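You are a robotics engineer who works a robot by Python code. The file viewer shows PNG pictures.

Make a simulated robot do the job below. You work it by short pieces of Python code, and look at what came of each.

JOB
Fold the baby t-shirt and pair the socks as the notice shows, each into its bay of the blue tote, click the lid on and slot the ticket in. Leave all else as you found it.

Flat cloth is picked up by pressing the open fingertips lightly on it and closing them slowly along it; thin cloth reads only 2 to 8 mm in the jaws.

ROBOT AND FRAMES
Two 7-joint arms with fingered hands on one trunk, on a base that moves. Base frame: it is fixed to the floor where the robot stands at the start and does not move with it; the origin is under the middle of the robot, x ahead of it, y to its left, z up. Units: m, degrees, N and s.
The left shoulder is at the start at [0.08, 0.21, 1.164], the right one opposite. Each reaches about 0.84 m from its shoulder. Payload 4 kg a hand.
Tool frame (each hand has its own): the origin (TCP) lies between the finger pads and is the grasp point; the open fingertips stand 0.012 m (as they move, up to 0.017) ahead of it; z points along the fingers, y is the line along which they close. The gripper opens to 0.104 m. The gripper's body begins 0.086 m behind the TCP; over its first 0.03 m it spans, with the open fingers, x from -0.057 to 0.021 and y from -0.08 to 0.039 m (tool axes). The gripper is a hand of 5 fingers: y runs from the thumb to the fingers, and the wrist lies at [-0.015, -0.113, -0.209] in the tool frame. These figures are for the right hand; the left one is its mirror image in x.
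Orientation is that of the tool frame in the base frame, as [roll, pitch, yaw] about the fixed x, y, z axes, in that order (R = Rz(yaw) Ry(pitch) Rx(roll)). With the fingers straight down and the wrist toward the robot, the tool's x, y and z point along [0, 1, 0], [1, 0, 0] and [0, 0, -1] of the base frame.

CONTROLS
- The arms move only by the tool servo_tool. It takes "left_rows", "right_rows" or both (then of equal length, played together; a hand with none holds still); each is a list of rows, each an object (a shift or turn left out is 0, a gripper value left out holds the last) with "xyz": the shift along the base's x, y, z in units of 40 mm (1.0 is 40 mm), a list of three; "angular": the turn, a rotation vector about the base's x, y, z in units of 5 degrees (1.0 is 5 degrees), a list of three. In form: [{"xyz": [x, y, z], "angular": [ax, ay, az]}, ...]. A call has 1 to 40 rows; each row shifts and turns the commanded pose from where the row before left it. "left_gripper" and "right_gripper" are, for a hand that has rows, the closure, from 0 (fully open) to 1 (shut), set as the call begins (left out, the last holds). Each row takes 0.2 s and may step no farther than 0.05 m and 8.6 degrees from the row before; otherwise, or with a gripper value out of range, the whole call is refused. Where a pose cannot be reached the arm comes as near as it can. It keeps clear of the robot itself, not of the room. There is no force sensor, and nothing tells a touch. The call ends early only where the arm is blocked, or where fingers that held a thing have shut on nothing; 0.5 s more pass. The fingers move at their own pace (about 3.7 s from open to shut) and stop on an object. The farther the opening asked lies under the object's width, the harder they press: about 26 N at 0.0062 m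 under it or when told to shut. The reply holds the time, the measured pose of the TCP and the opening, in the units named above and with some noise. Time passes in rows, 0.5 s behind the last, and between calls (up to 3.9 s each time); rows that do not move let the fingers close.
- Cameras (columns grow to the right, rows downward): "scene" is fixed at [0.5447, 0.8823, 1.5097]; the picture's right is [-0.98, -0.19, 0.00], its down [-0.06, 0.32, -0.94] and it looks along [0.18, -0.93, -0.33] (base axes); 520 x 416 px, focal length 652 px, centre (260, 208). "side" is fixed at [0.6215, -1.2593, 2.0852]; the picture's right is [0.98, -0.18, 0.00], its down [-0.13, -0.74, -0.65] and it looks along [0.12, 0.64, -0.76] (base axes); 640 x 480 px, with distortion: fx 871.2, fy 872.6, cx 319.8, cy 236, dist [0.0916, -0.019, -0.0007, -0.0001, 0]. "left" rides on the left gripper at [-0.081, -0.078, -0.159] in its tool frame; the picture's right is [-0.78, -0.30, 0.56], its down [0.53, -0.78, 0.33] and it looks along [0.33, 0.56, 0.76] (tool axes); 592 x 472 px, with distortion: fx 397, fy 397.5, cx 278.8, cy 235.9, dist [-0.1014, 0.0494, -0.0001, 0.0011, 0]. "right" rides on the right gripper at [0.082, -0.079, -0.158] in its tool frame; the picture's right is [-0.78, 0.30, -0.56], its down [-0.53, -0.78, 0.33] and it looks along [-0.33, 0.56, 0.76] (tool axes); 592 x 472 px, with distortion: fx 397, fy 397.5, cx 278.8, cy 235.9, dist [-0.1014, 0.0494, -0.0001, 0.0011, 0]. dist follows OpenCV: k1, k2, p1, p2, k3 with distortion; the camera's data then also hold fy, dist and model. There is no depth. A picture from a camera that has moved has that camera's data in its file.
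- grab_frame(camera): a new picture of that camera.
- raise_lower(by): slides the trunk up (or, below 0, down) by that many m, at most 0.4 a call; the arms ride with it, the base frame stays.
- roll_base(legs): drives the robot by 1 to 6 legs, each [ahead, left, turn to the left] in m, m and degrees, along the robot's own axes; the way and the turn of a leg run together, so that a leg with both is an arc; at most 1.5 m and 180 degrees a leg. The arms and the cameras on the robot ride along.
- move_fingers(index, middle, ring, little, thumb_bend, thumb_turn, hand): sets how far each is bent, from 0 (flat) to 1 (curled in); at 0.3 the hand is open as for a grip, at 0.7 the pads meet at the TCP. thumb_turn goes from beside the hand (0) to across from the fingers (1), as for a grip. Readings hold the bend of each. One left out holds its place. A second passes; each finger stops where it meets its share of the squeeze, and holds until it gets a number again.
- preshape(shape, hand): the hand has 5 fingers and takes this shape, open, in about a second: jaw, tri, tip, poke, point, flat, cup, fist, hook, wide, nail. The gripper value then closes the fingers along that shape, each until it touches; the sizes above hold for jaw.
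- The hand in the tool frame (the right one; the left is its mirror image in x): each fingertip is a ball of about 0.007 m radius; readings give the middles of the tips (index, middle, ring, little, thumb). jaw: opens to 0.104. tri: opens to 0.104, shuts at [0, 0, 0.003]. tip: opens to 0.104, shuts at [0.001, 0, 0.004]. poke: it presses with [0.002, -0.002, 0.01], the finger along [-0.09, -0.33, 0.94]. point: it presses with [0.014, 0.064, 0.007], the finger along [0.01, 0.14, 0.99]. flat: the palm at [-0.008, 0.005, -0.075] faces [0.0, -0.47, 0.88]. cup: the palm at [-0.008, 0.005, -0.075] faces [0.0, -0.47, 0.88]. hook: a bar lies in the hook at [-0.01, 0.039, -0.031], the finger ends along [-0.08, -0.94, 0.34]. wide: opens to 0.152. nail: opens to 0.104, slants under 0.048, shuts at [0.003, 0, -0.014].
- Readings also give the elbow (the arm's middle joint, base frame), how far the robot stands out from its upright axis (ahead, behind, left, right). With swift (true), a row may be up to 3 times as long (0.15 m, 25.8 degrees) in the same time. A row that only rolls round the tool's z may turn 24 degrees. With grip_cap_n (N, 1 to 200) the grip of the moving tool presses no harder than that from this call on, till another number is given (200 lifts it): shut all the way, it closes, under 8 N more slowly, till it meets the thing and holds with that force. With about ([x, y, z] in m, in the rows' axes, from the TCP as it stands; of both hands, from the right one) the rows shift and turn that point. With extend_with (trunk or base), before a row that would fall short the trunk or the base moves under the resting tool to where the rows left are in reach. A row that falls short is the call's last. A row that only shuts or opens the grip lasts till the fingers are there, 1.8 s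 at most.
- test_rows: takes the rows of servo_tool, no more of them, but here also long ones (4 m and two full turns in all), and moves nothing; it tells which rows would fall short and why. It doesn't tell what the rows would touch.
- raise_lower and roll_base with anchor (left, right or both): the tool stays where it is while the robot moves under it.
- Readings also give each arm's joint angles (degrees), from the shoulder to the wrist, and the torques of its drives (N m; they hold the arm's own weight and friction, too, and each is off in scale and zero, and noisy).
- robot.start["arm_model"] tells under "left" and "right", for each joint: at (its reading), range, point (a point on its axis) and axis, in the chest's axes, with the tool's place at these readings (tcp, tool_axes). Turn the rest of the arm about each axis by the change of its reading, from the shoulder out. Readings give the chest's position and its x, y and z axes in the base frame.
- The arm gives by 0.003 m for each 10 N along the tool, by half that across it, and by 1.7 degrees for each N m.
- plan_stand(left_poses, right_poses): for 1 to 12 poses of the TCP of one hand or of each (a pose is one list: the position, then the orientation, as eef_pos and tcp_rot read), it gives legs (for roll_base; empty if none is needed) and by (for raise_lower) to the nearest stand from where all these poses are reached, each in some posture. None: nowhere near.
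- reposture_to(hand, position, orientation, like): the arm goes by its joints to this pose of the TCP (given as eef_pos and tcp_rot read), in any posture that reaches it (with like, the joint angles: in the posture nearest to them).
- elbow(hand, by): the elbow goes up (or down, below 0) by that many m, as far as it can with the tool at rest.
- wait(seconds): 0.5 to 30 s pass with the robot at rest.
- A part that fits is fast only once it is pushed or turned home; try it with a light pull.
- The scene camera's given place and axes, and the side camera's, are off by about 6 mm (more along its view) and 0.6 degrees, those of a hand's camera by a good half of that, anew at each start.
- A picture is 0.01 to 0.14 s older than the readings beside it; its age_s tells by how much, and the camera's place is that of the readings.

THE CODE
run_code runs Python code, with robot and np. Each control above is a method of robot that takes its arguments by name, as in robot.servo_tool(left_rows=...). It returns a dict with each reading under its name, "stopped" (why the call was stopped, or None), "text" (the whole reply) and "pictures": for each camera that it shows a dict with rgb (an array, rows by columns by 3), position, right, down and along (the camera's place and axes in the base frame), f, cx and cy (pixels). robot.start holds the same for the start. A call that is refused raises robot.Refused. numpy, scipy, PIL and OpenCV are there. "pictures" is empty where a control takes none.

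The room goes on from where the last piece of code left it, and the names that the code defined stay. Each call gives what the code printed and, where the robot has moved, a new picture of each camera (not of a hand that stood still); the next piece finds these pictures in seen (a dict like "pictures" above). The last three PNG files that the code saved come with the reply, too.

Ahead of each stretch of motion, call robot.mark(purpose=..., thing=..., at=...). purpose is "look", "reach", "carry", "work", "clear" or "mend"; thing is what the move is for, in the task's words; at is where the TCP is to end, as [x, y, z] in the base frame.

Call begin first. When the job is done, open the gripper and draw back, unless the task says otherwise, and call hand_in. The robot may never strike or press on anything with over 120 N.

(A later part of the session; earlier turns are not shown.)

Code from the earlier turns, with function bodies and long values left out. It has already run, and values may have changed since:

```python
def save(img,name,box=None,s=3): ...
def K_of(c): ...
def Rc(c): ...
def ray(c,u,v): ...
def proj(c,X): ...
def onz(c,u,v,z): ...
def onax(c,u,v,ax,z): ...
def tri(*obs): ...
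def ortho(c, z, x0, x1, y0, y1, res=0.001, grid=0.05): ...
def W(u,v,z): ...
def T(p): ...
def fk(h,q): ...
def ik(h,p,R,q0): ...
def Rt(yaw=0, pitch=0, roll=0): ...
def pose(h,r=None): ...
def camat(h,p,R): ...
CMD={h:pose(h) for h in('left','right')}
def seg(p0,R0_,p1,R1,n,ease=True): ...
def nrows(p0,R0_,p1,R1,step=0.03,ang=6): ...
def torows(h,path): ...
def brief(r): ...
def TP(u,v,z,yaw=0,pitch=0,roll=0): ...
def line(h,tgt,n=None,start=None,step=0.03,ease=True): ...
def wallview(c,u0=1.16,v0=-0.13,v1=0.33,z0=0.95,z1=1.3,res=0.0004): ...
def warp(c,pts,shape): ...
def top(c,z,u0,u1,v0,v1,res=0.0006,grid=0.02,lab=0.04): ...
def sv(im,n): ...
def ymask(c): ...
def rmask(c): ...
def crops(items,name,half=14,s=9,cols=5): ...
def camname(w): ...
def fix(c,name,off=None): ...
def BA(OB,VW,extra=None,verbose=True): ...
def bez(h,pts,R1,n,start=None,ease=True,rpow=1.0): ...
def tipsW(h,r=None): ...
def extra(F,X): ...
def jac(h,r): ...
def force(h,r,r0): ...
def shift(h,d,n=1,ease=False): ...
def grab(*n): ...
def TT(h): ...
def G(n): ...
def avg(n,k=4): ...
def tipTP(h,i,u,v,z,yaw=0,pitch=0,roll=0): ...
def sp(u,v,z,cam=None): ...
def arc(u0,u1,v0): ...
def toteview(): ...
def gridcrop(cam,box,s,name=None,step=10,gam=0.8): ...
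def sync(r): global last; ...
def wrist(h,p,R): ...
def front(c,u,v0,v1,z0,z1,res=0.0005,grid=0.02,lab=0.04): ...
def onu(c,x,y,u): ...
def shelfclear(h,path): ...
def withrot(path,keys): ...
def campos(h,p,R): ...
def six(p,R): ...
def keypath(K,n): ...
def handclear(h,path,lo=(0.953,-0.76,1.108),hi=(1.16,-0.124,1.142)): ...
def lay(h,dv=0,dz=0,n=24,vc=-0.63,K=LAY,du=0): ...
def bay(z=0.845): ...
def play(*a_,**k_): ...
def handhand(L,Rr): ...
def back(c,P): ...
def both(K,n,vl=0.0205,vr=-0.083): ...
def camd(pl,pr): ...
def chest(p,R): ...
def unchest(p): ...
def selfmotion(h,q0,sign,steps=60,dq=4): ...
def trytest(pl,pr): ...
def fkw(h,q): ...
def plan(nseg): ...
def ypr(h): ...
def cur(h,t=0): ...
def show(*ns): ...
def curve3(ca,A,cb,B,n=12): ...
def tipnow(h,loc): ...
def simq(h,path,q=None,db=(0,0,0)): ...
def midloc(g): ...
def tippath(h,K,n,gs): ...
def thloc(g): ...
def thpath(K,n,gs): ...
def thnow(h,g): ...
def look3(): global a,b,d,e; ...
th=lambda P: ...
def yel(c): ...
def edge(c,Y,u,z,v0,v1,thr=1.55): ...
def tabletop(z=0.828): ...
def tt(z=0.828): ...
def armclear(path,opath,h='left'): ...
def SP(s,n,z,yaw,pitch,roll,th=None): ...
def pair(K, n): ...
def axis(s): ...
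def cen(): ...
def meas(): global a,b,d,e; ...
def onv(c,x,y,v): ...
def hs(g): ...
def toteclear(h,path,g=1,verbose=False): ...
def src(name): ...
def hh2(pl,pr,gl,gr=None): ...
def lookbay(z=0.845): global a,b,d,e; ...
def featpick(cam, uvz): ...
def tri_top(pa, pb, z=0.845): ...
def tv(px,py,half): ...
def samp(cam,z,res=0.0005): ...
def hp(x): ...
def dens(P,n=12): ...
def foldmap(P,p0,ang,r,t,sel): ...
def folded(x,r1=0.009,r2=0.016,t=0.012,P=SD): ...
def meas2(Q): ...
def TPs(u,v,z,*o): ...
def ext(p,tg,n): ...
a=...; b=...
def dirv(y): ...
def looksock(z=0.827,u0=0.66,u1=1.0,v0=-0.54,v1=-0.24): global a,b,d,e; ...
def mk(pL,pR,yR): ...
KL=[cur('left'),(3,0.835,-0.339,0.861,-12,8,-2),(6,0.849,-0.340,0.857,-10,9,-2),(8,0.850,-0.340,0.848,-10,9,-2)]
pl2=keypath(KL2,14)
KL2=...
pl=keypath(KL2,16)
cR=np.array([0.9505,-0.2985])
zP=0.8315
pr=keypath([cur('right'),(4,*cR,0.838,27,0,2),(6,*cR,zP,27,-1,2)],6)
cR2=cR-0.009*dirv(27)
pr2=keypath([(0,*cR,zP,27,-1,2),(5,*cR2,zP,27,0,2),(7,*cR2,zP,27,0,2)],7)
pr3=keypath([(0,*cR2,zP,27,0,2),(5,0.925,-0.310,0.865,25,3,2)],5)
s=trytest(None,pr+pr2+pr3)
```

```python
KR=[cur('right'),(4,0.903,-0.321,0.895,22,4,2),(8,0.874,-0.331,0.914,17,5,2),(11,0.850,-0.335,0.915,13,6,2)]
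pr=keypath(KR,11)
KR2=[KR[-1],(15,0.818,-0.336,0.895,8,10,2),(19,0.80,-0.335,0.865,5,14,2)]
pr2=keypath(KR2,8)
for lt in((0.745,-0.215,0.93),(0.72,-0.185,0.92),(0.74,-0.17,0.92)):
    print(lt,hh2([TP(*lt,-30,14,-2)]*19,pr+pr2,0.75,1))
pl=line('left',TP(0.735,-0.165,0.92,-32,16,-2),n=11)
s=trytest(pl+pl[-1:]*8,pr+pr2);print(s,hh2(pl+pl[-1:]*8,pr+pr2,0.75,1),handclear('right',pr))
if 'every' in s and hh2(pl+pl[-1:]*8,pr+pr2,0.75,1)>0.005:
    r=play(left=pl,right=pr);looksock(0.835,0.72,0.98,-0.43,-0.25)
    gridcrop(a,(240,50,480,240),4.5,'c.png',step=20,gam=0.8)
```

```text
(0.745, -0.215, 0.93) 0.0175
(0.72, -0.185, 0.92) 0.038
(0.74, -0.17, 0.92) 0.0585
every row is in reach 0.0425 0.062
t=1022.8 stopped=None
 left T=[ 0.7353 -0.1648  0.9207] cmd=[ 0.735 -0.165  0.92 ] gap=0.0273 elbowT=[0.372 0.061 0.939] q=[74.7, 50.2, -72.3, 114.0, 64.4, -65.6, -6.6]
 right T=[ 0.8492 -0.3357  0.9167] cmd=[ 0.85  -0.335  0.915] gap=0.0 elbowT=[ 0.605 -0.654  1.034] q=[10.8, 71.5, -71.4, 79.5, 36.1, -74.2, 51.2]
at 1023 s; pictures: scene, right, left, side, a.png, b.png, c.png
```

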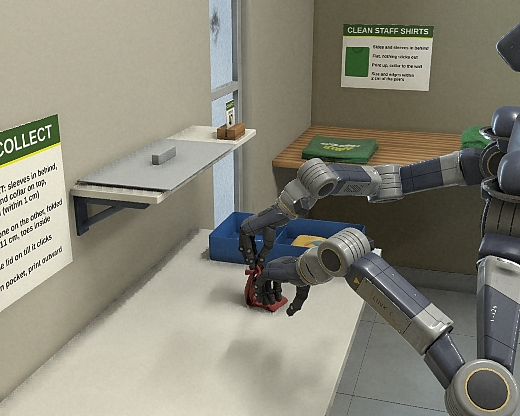

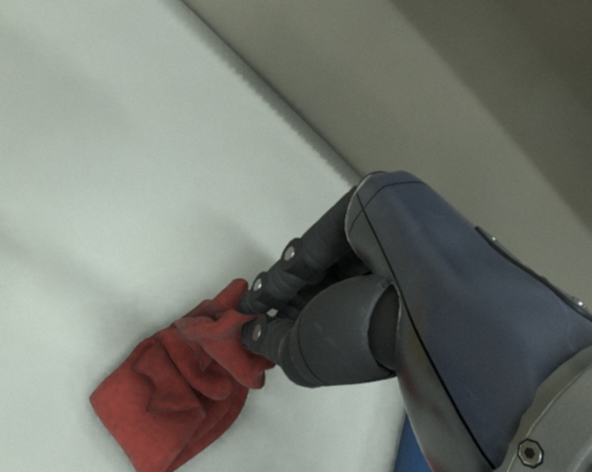

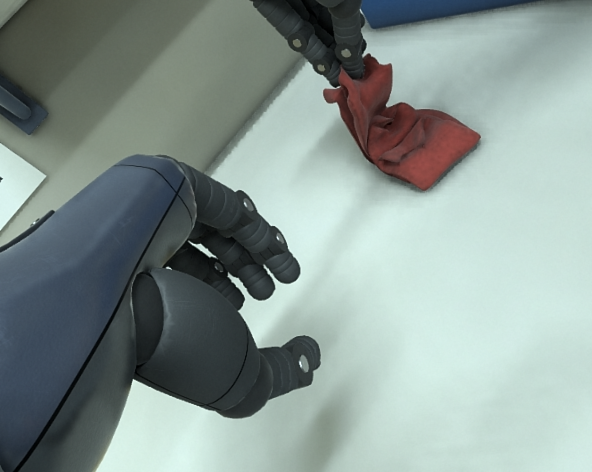

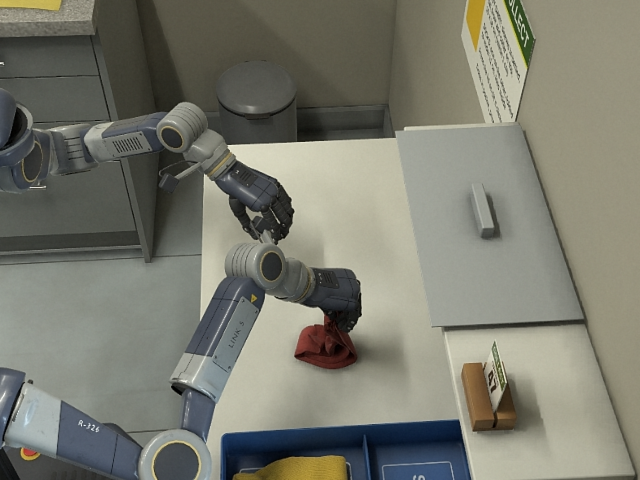

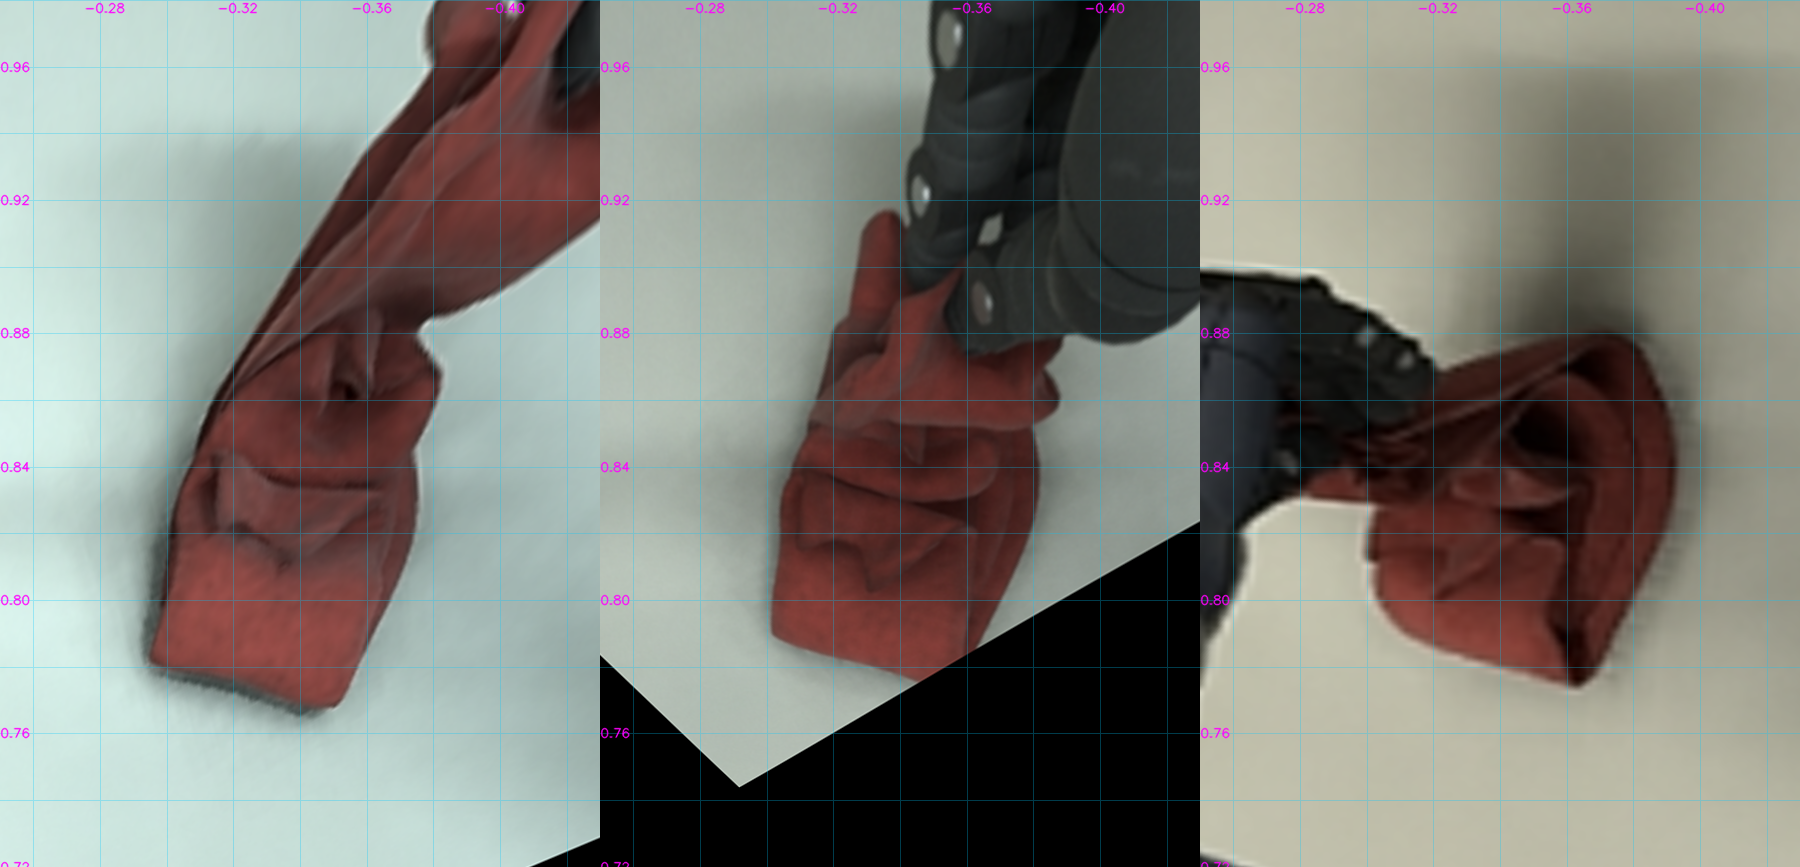

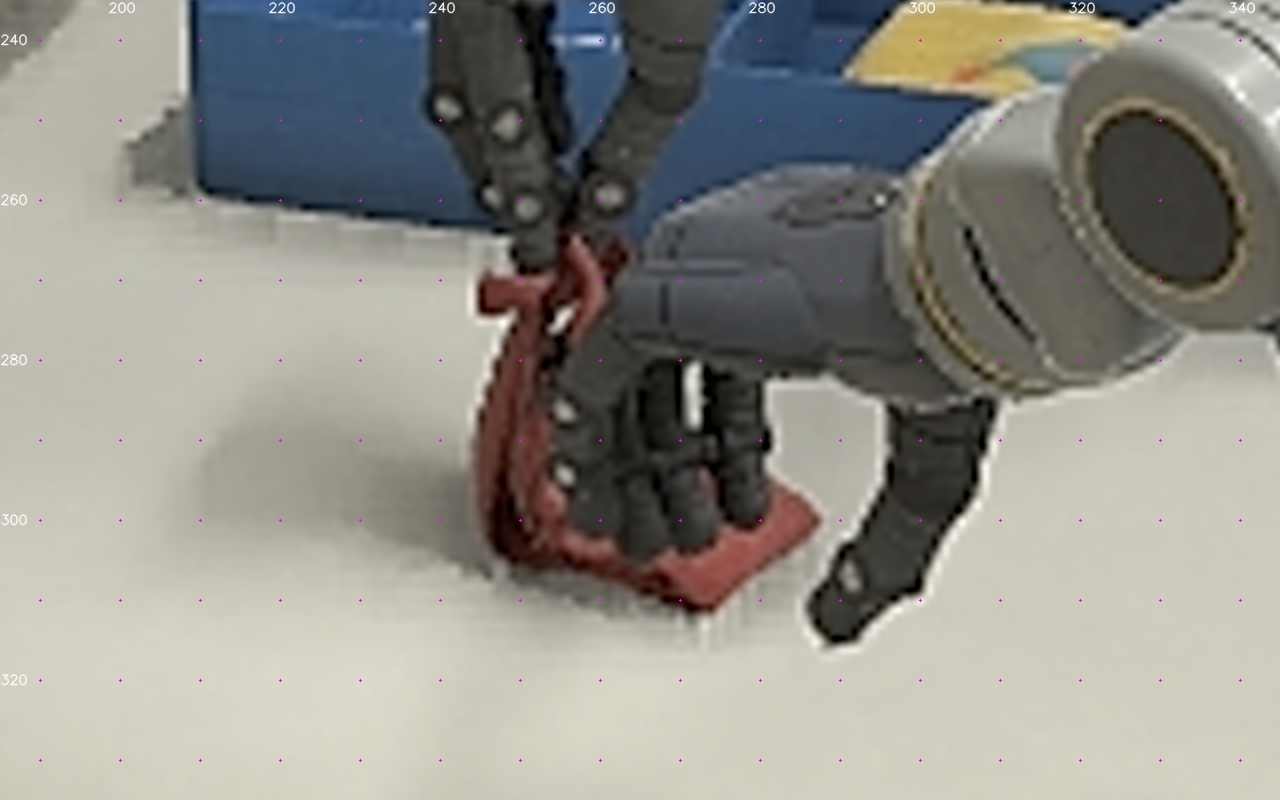

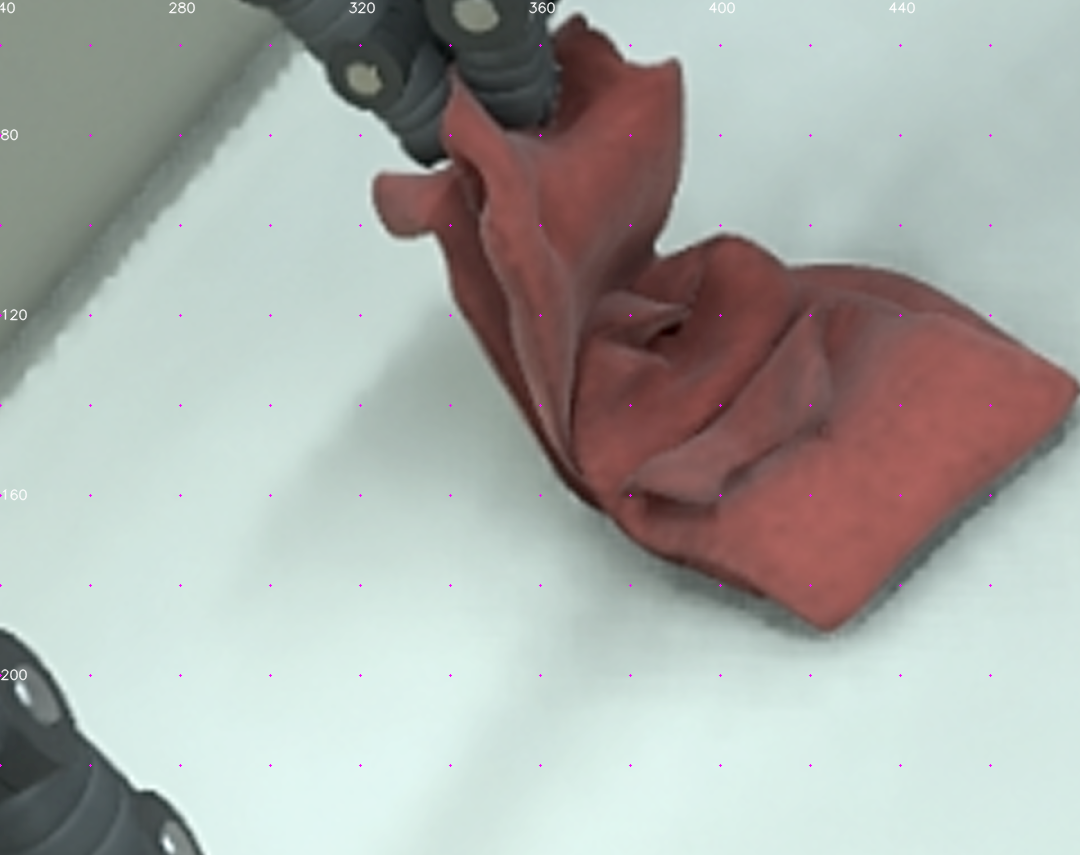

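```python
KR=[cur('right'),(4,0.820,-0.333,0.912,9,9,2),(8,0.798,-0.331,0.893,5,12,2),(11,0.792,-0.330,0.872,3,14,2)]
pr=keypath(KR,11)
s=trytest(None,pr);print(s,hh2([CMD['left']]*11,pr,0.75,1),simq('right',pr)[-1].round(0))
if 'every' in s and hh2([CMD['left']]*11,pr,0.75,1)>0.005:
    r=play(right=pr);looksock(0.84,0.72,0.92,-0.42,-0.26)
    gridcrop(a,(300,50,520,240),5,'c.png',step=20,gam=0.8)
```

```text
every row is in reach 0.0584 [ 11.  62. -81.  93.  13. -83.  75.   0.]
t=1025.3 stopped=None
 left T=[ 0.7355 -0.1645  0.9207] cmd=[ 0.735 -0.165  0.92 ] gap=0.0273 elbowT=[0.372 0.061 0.939] q=[74.6, 50.4, -72.2, 114.0, 64.4, -65.7, -6.5]
 right T=[ 0.7907 -0.3301  0.8732] cmd=[ 0.792 -0.33   0.872] gap=0.0 elbowT=[ 0.587 -0.653  0.994] q=[11.3, 62.5, -81.8, 93.7, 14.0, -83.0, 75.2]
at 1025 s; pictures: scene, right, side, a.png, b.png, c.png
```

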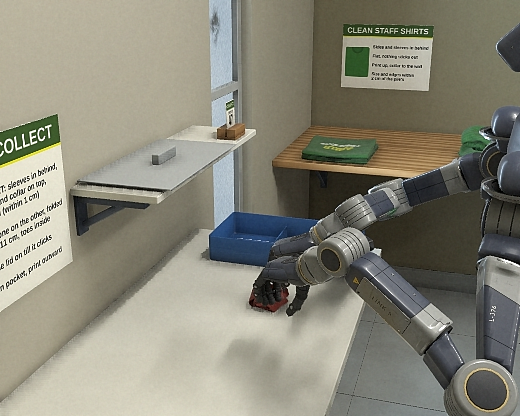

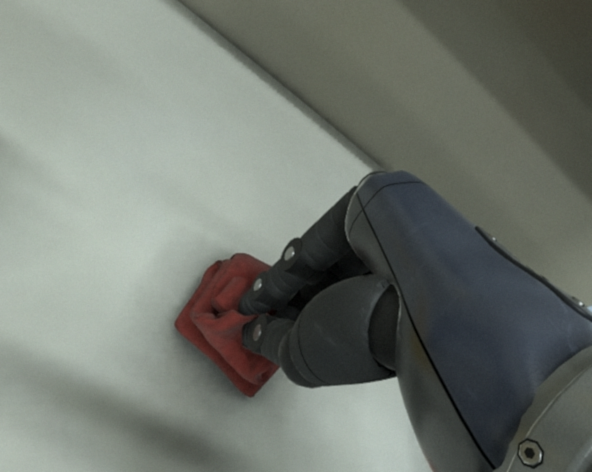

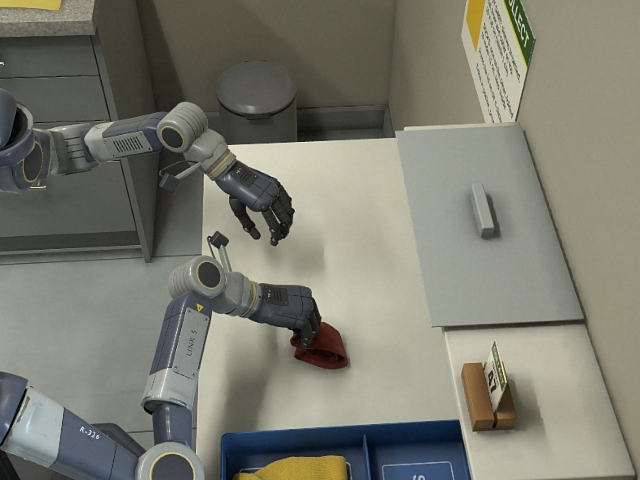

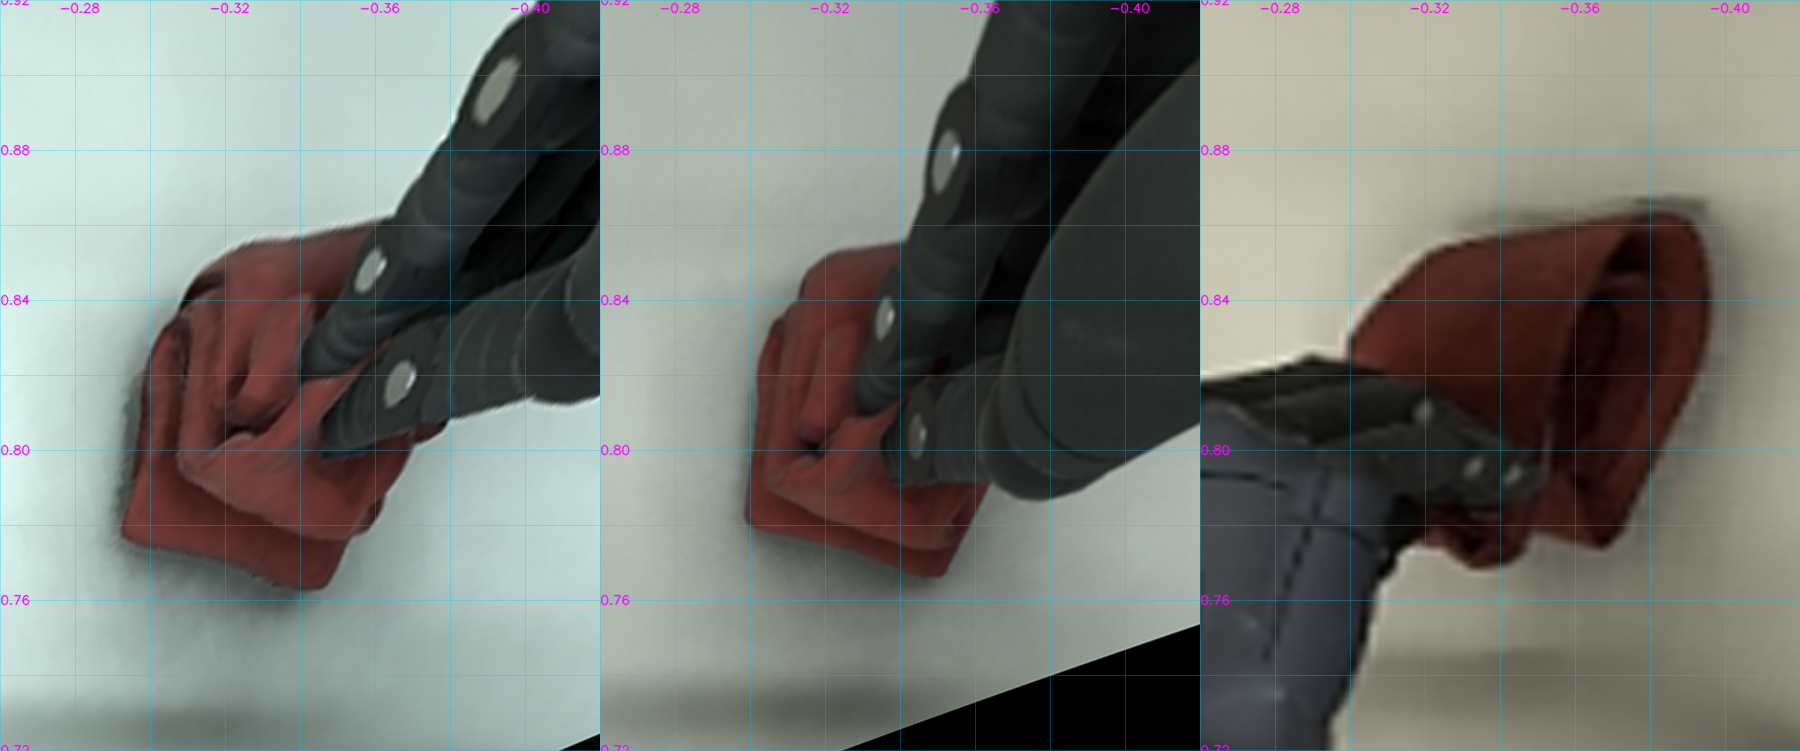

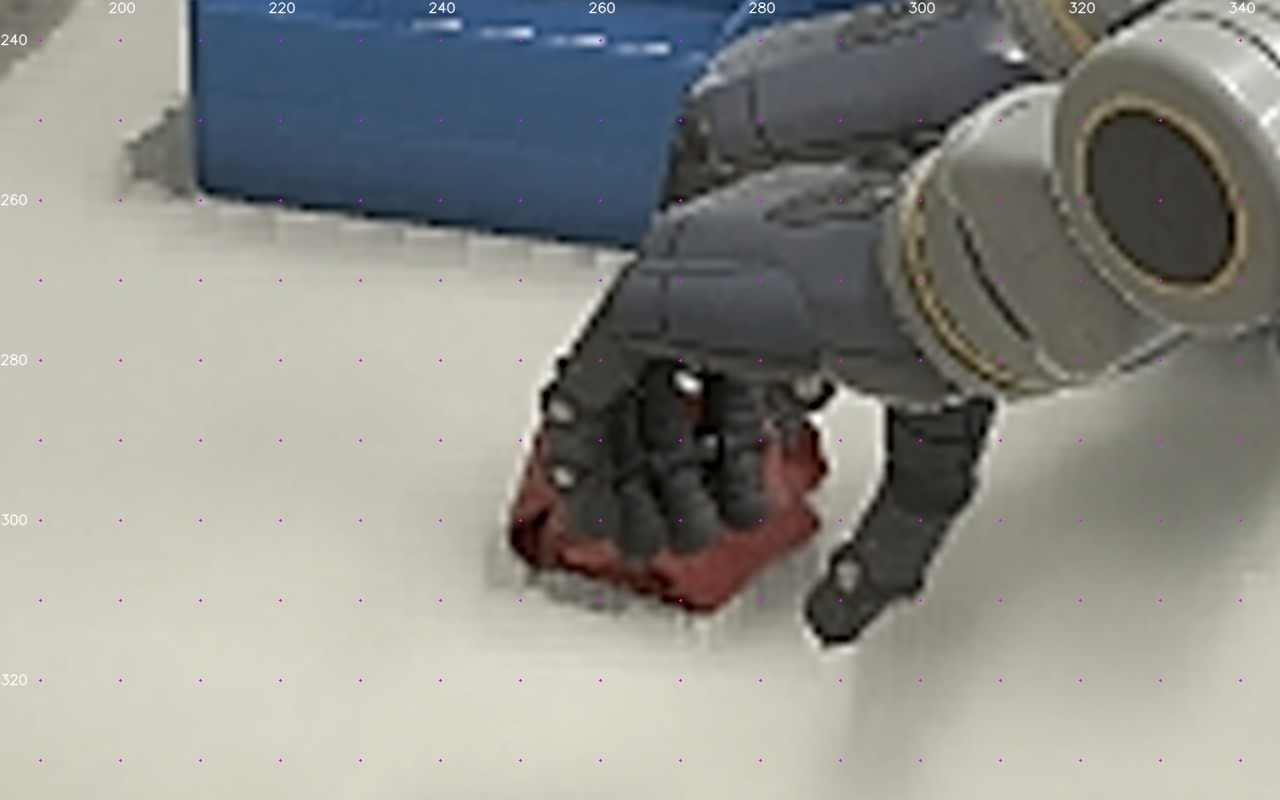

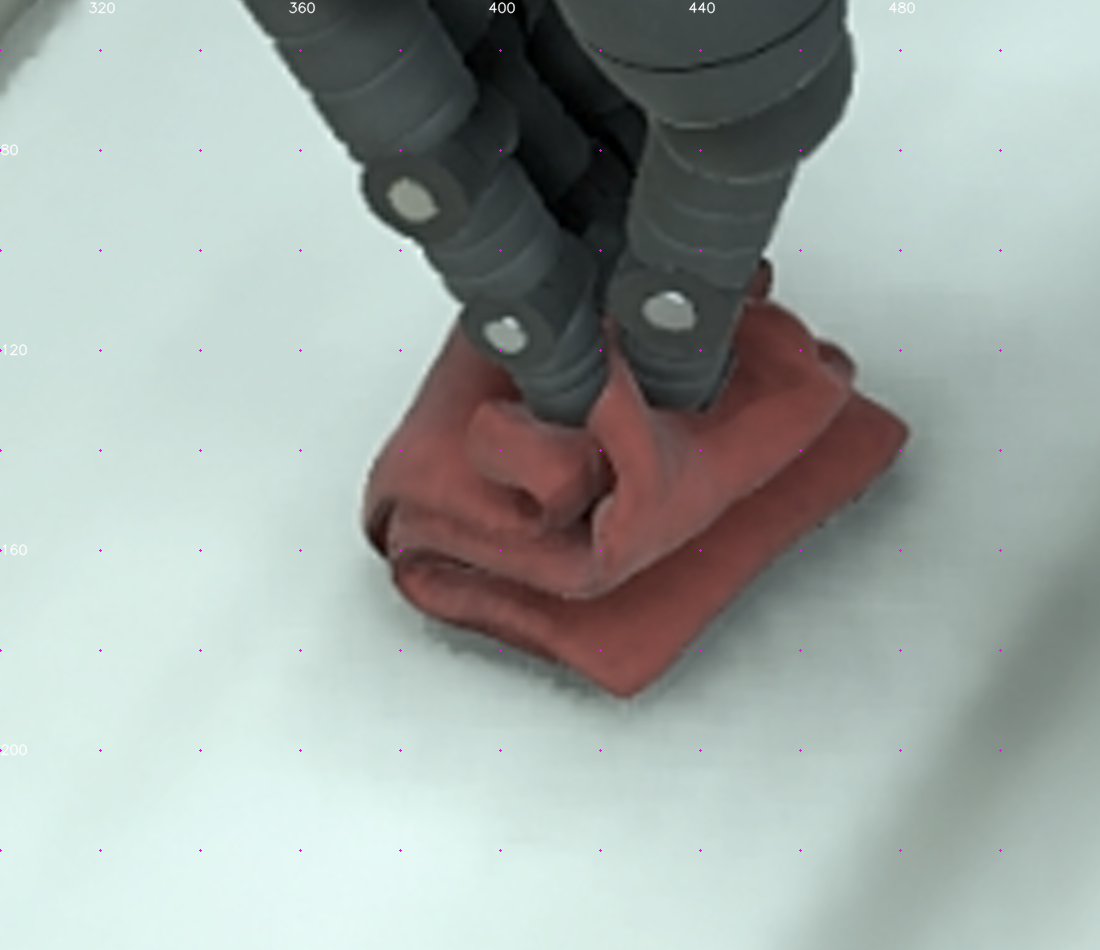

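```python
pr=keypath([cur('right'),(4,0.797,-0.331,0.855,4,10,2)],4)
pr2=keypath([(0,0.797,-0.331,0.855,4,10,2),(4,0.808,-0.332,0.857,4,8,2),(8,0.828,-0.336,0.872,3,6,2),(12,0.828,-0.338,0.897,2,5,2)],12)
s=trytest(None,pr+pr2);print(s)
if 'every' in s:
    r=play(right=pr,quiet=True)
    robot.mark(purpose="clear",thing="socks",at=pr2[-1][0].tolist())
    r=play(right=pr2,rg=0.8);looksock(0.84,0.72,0.92,-0.42,-0.26)
    save(np.hstack([a['rgb'][50:240,310:520],b['rgb'][282:472,90:300]]),'c.png',None,4)
```

```text
every row is in reach
t=1029.3 stopped=None
 left T=[ 0.7354 -0.1646  0.9205] cmd=[ 0.735 -0.165  0.92 ] gap=0.0273 elbowT=[0.372 0.061 0.939] q=[74.6, 50.3, -72.2, 114.0, 64.4, -65.7, -6.5]
 right T=[ 0.8267 -0.3382  0.8981] cmd=[ 0.828 -0.338  0.897] gap=0.0211 elbowT=[ 0.603 -0.642  1.023] q=[8.5, 69.1, -73.1, 82.6, 29.2, -83.0, 64.8]
at 1029 s; pictures: scene, right, side, a.png, b.png, c.png
```

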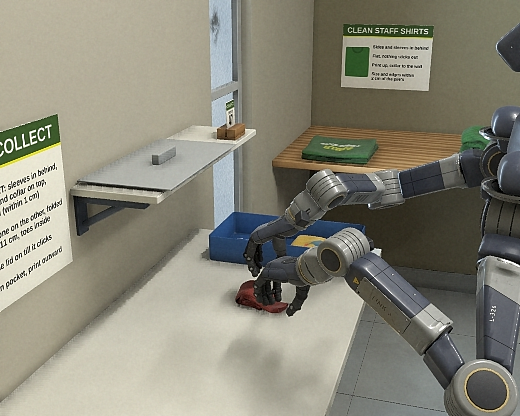

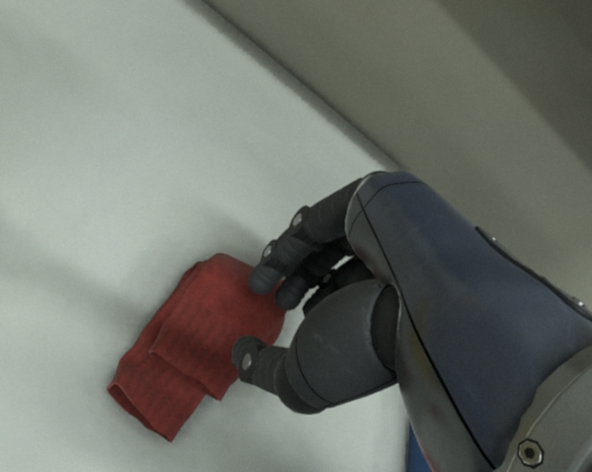

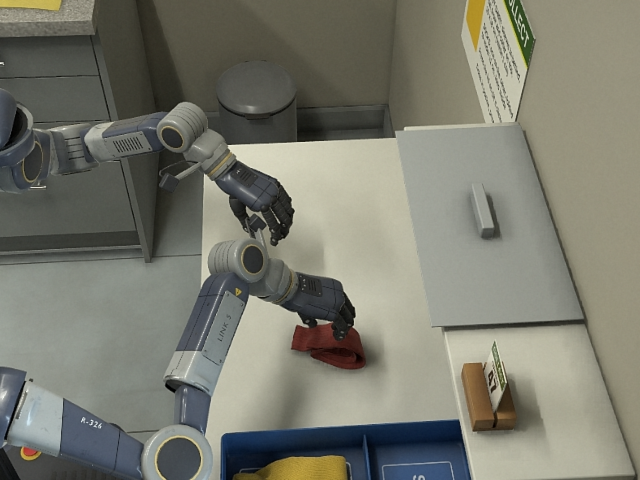

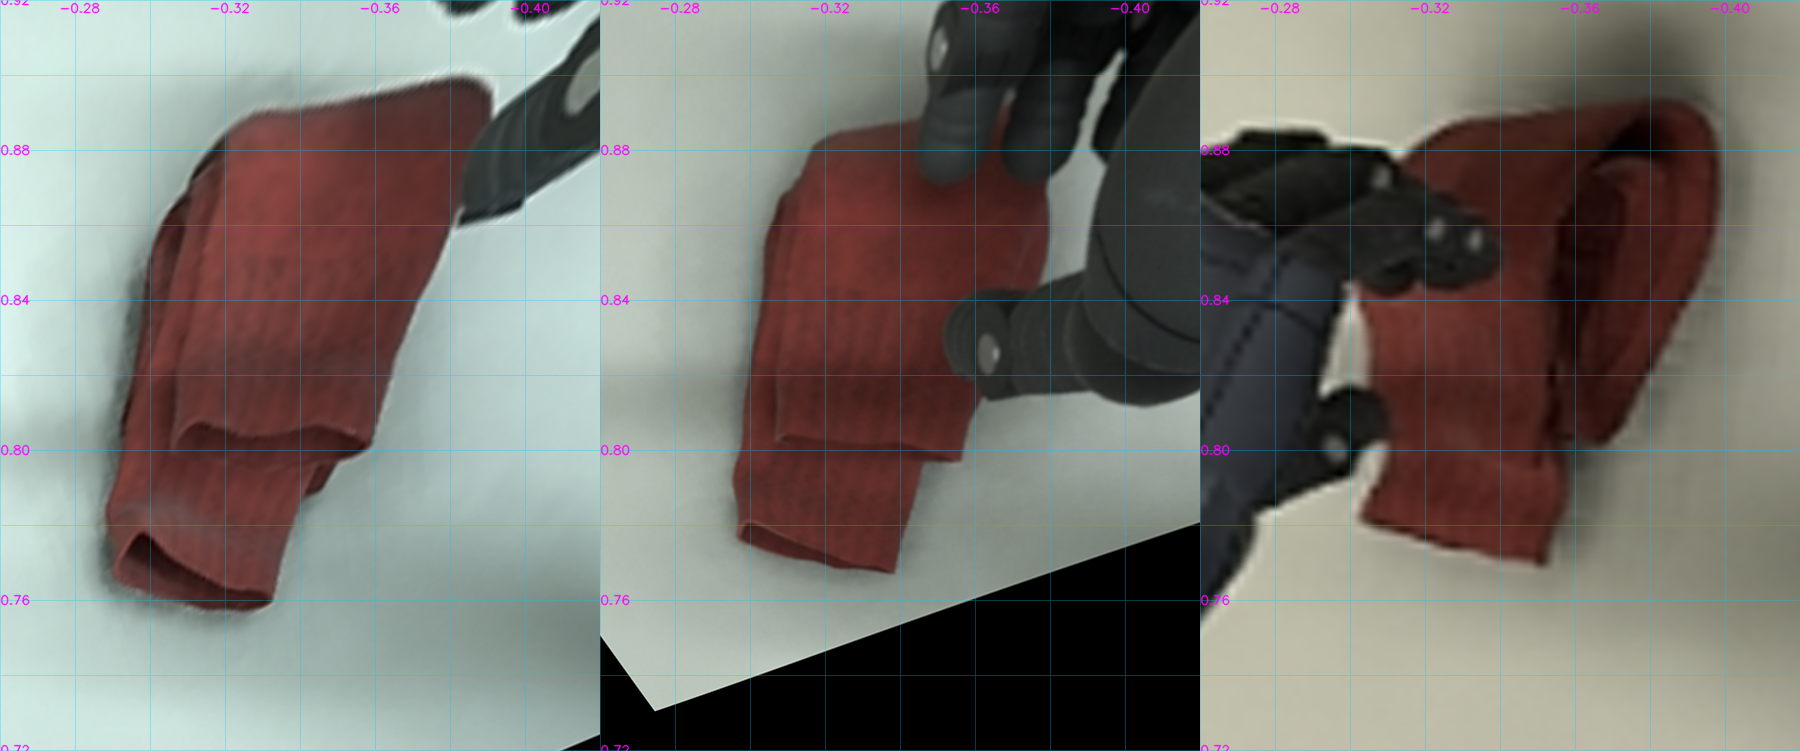

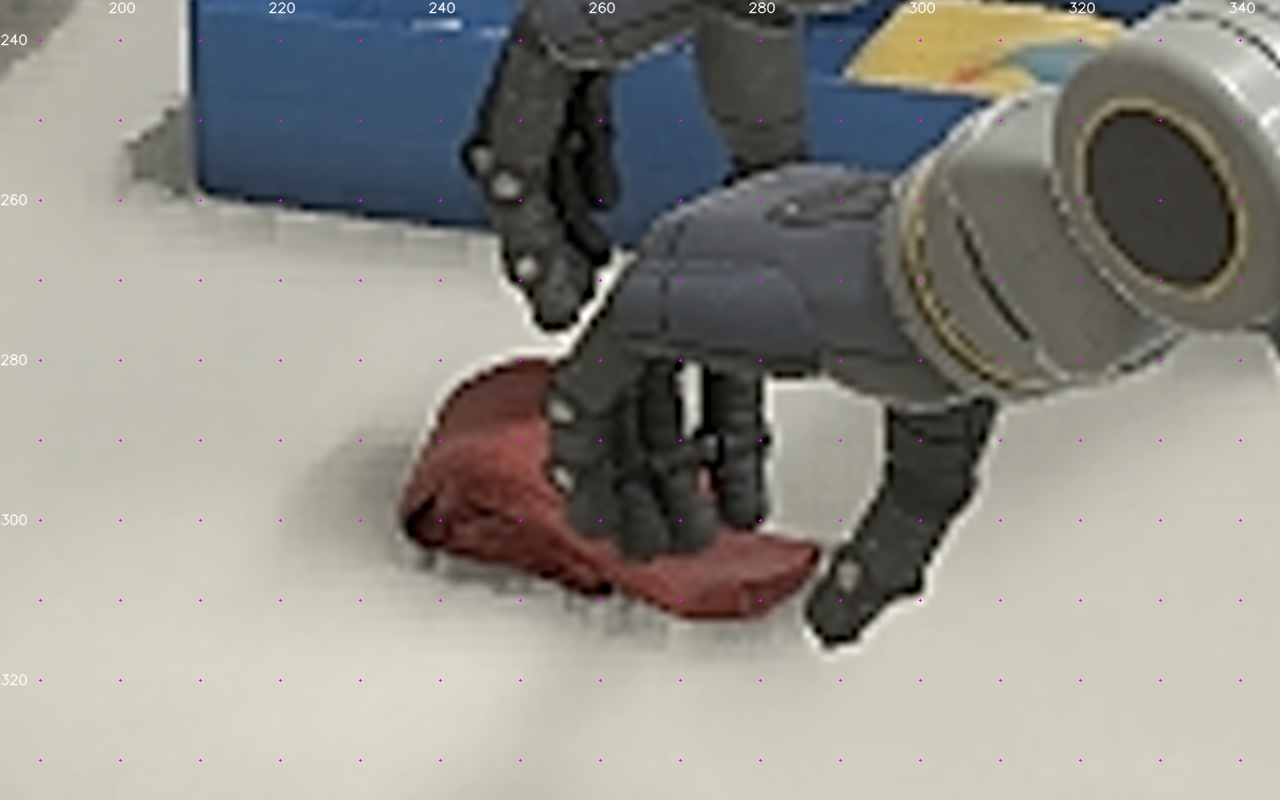

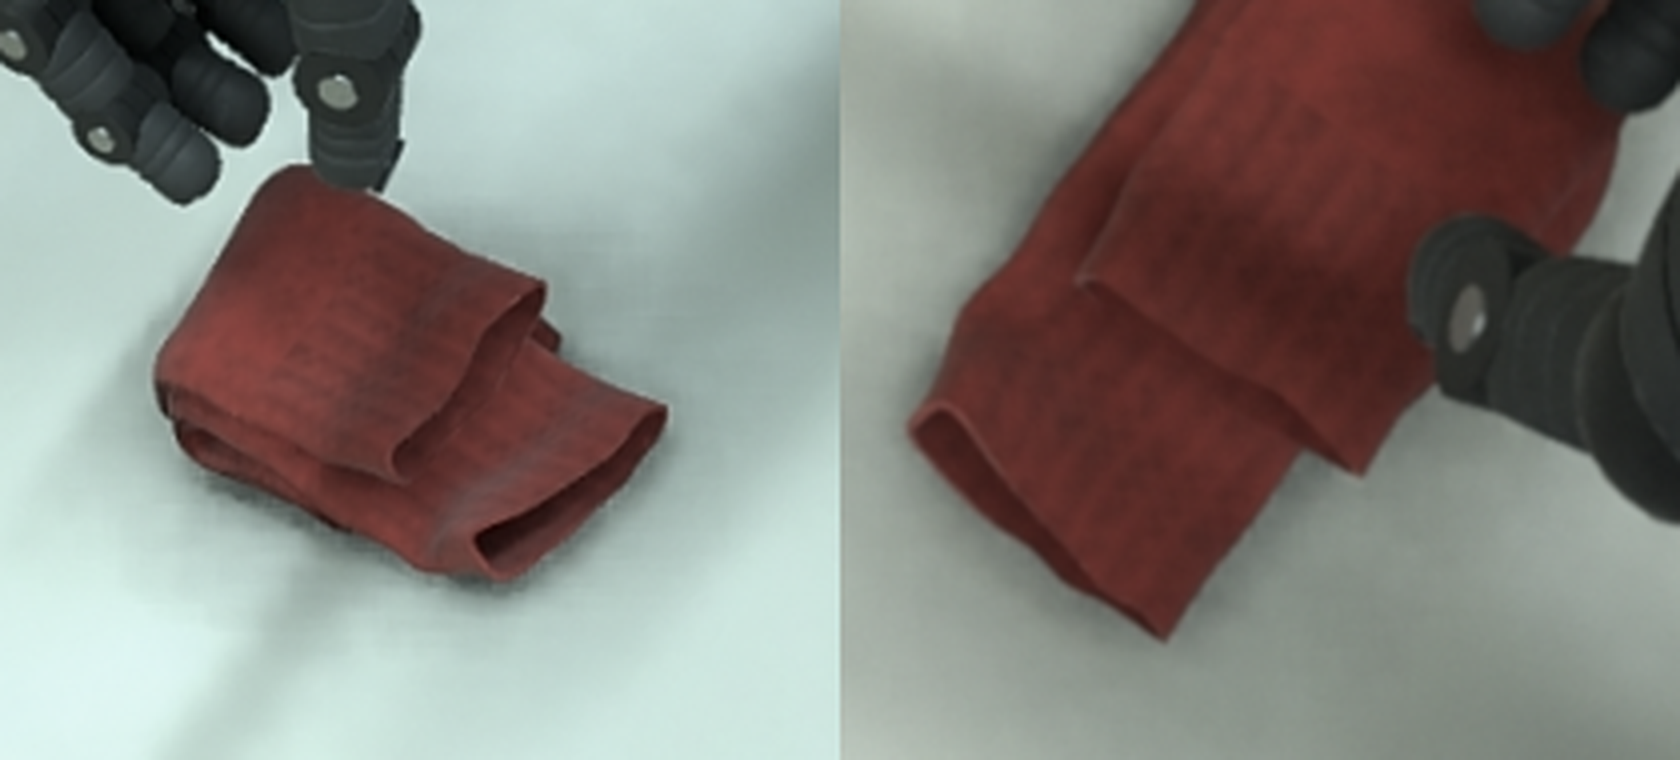

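```python
gP=(0.8435,-0.335)
pr=keypath([cur('right'),(9,0.840,-0.336,0.892,-1,3,3),(14,*gP,0.876,-3,1,3),(19,*gP,0.8335,-3,1,3)],19)
s=trytest(None,pr);print(s,hh2([CMD['left']]*19,pr,0.75,0),simq('right',pr)[-1].round(0))
if 'every' in s:
    robot.mark(purpose="reach",thing="socks",at=pr[-1][0].tolist())
    r=play(right=pr,rg=0.0);looksock(0.835,0.74,0.94,-0.42,-0.26)
    print(T(tipsW('right')).round(3))
    save(np.hstack([a['rgb'][30:240,280:520],b['rgb'][230:440,110:350]]),'c.png',None,3.6)
```

```text
every row is in reach 0.0377 [  5.  65. -74.  72.  27. -77.  68.   0.]
t=1033.5 stopped=None
 left T=[ 0.7354 -0.1647  0.9207] cmd=[ 0.735 -0.165  0.92 ] gap=0.0273 elbowT=[0.372 0.061 0.939] q=[74.7, 50.2, -72.3, 114.0, 64.3, -65.6, -6.6]
 right T=[ 0.8428 -0.3352  0.8341] cmd=[ 0.8435 -0.335   0.8335] gap=0.0988 elbowT=[ 0.597 -0.627  1.004] q=[5.4, 64.8, -75.0, 72.2, 27.4, -76.9, 68.1]
[[ 0.901 -0.332  0.833]
 [ 0.902 -0.349  0.831]
 [ 0.9   -0.366  0.834]
 [ 0.897 -0.381  0.852]
 [ 0.784 -0.333  0.831]]
at 1033 s; pictures: scene, right, side, a.png, b.png, c.png
```

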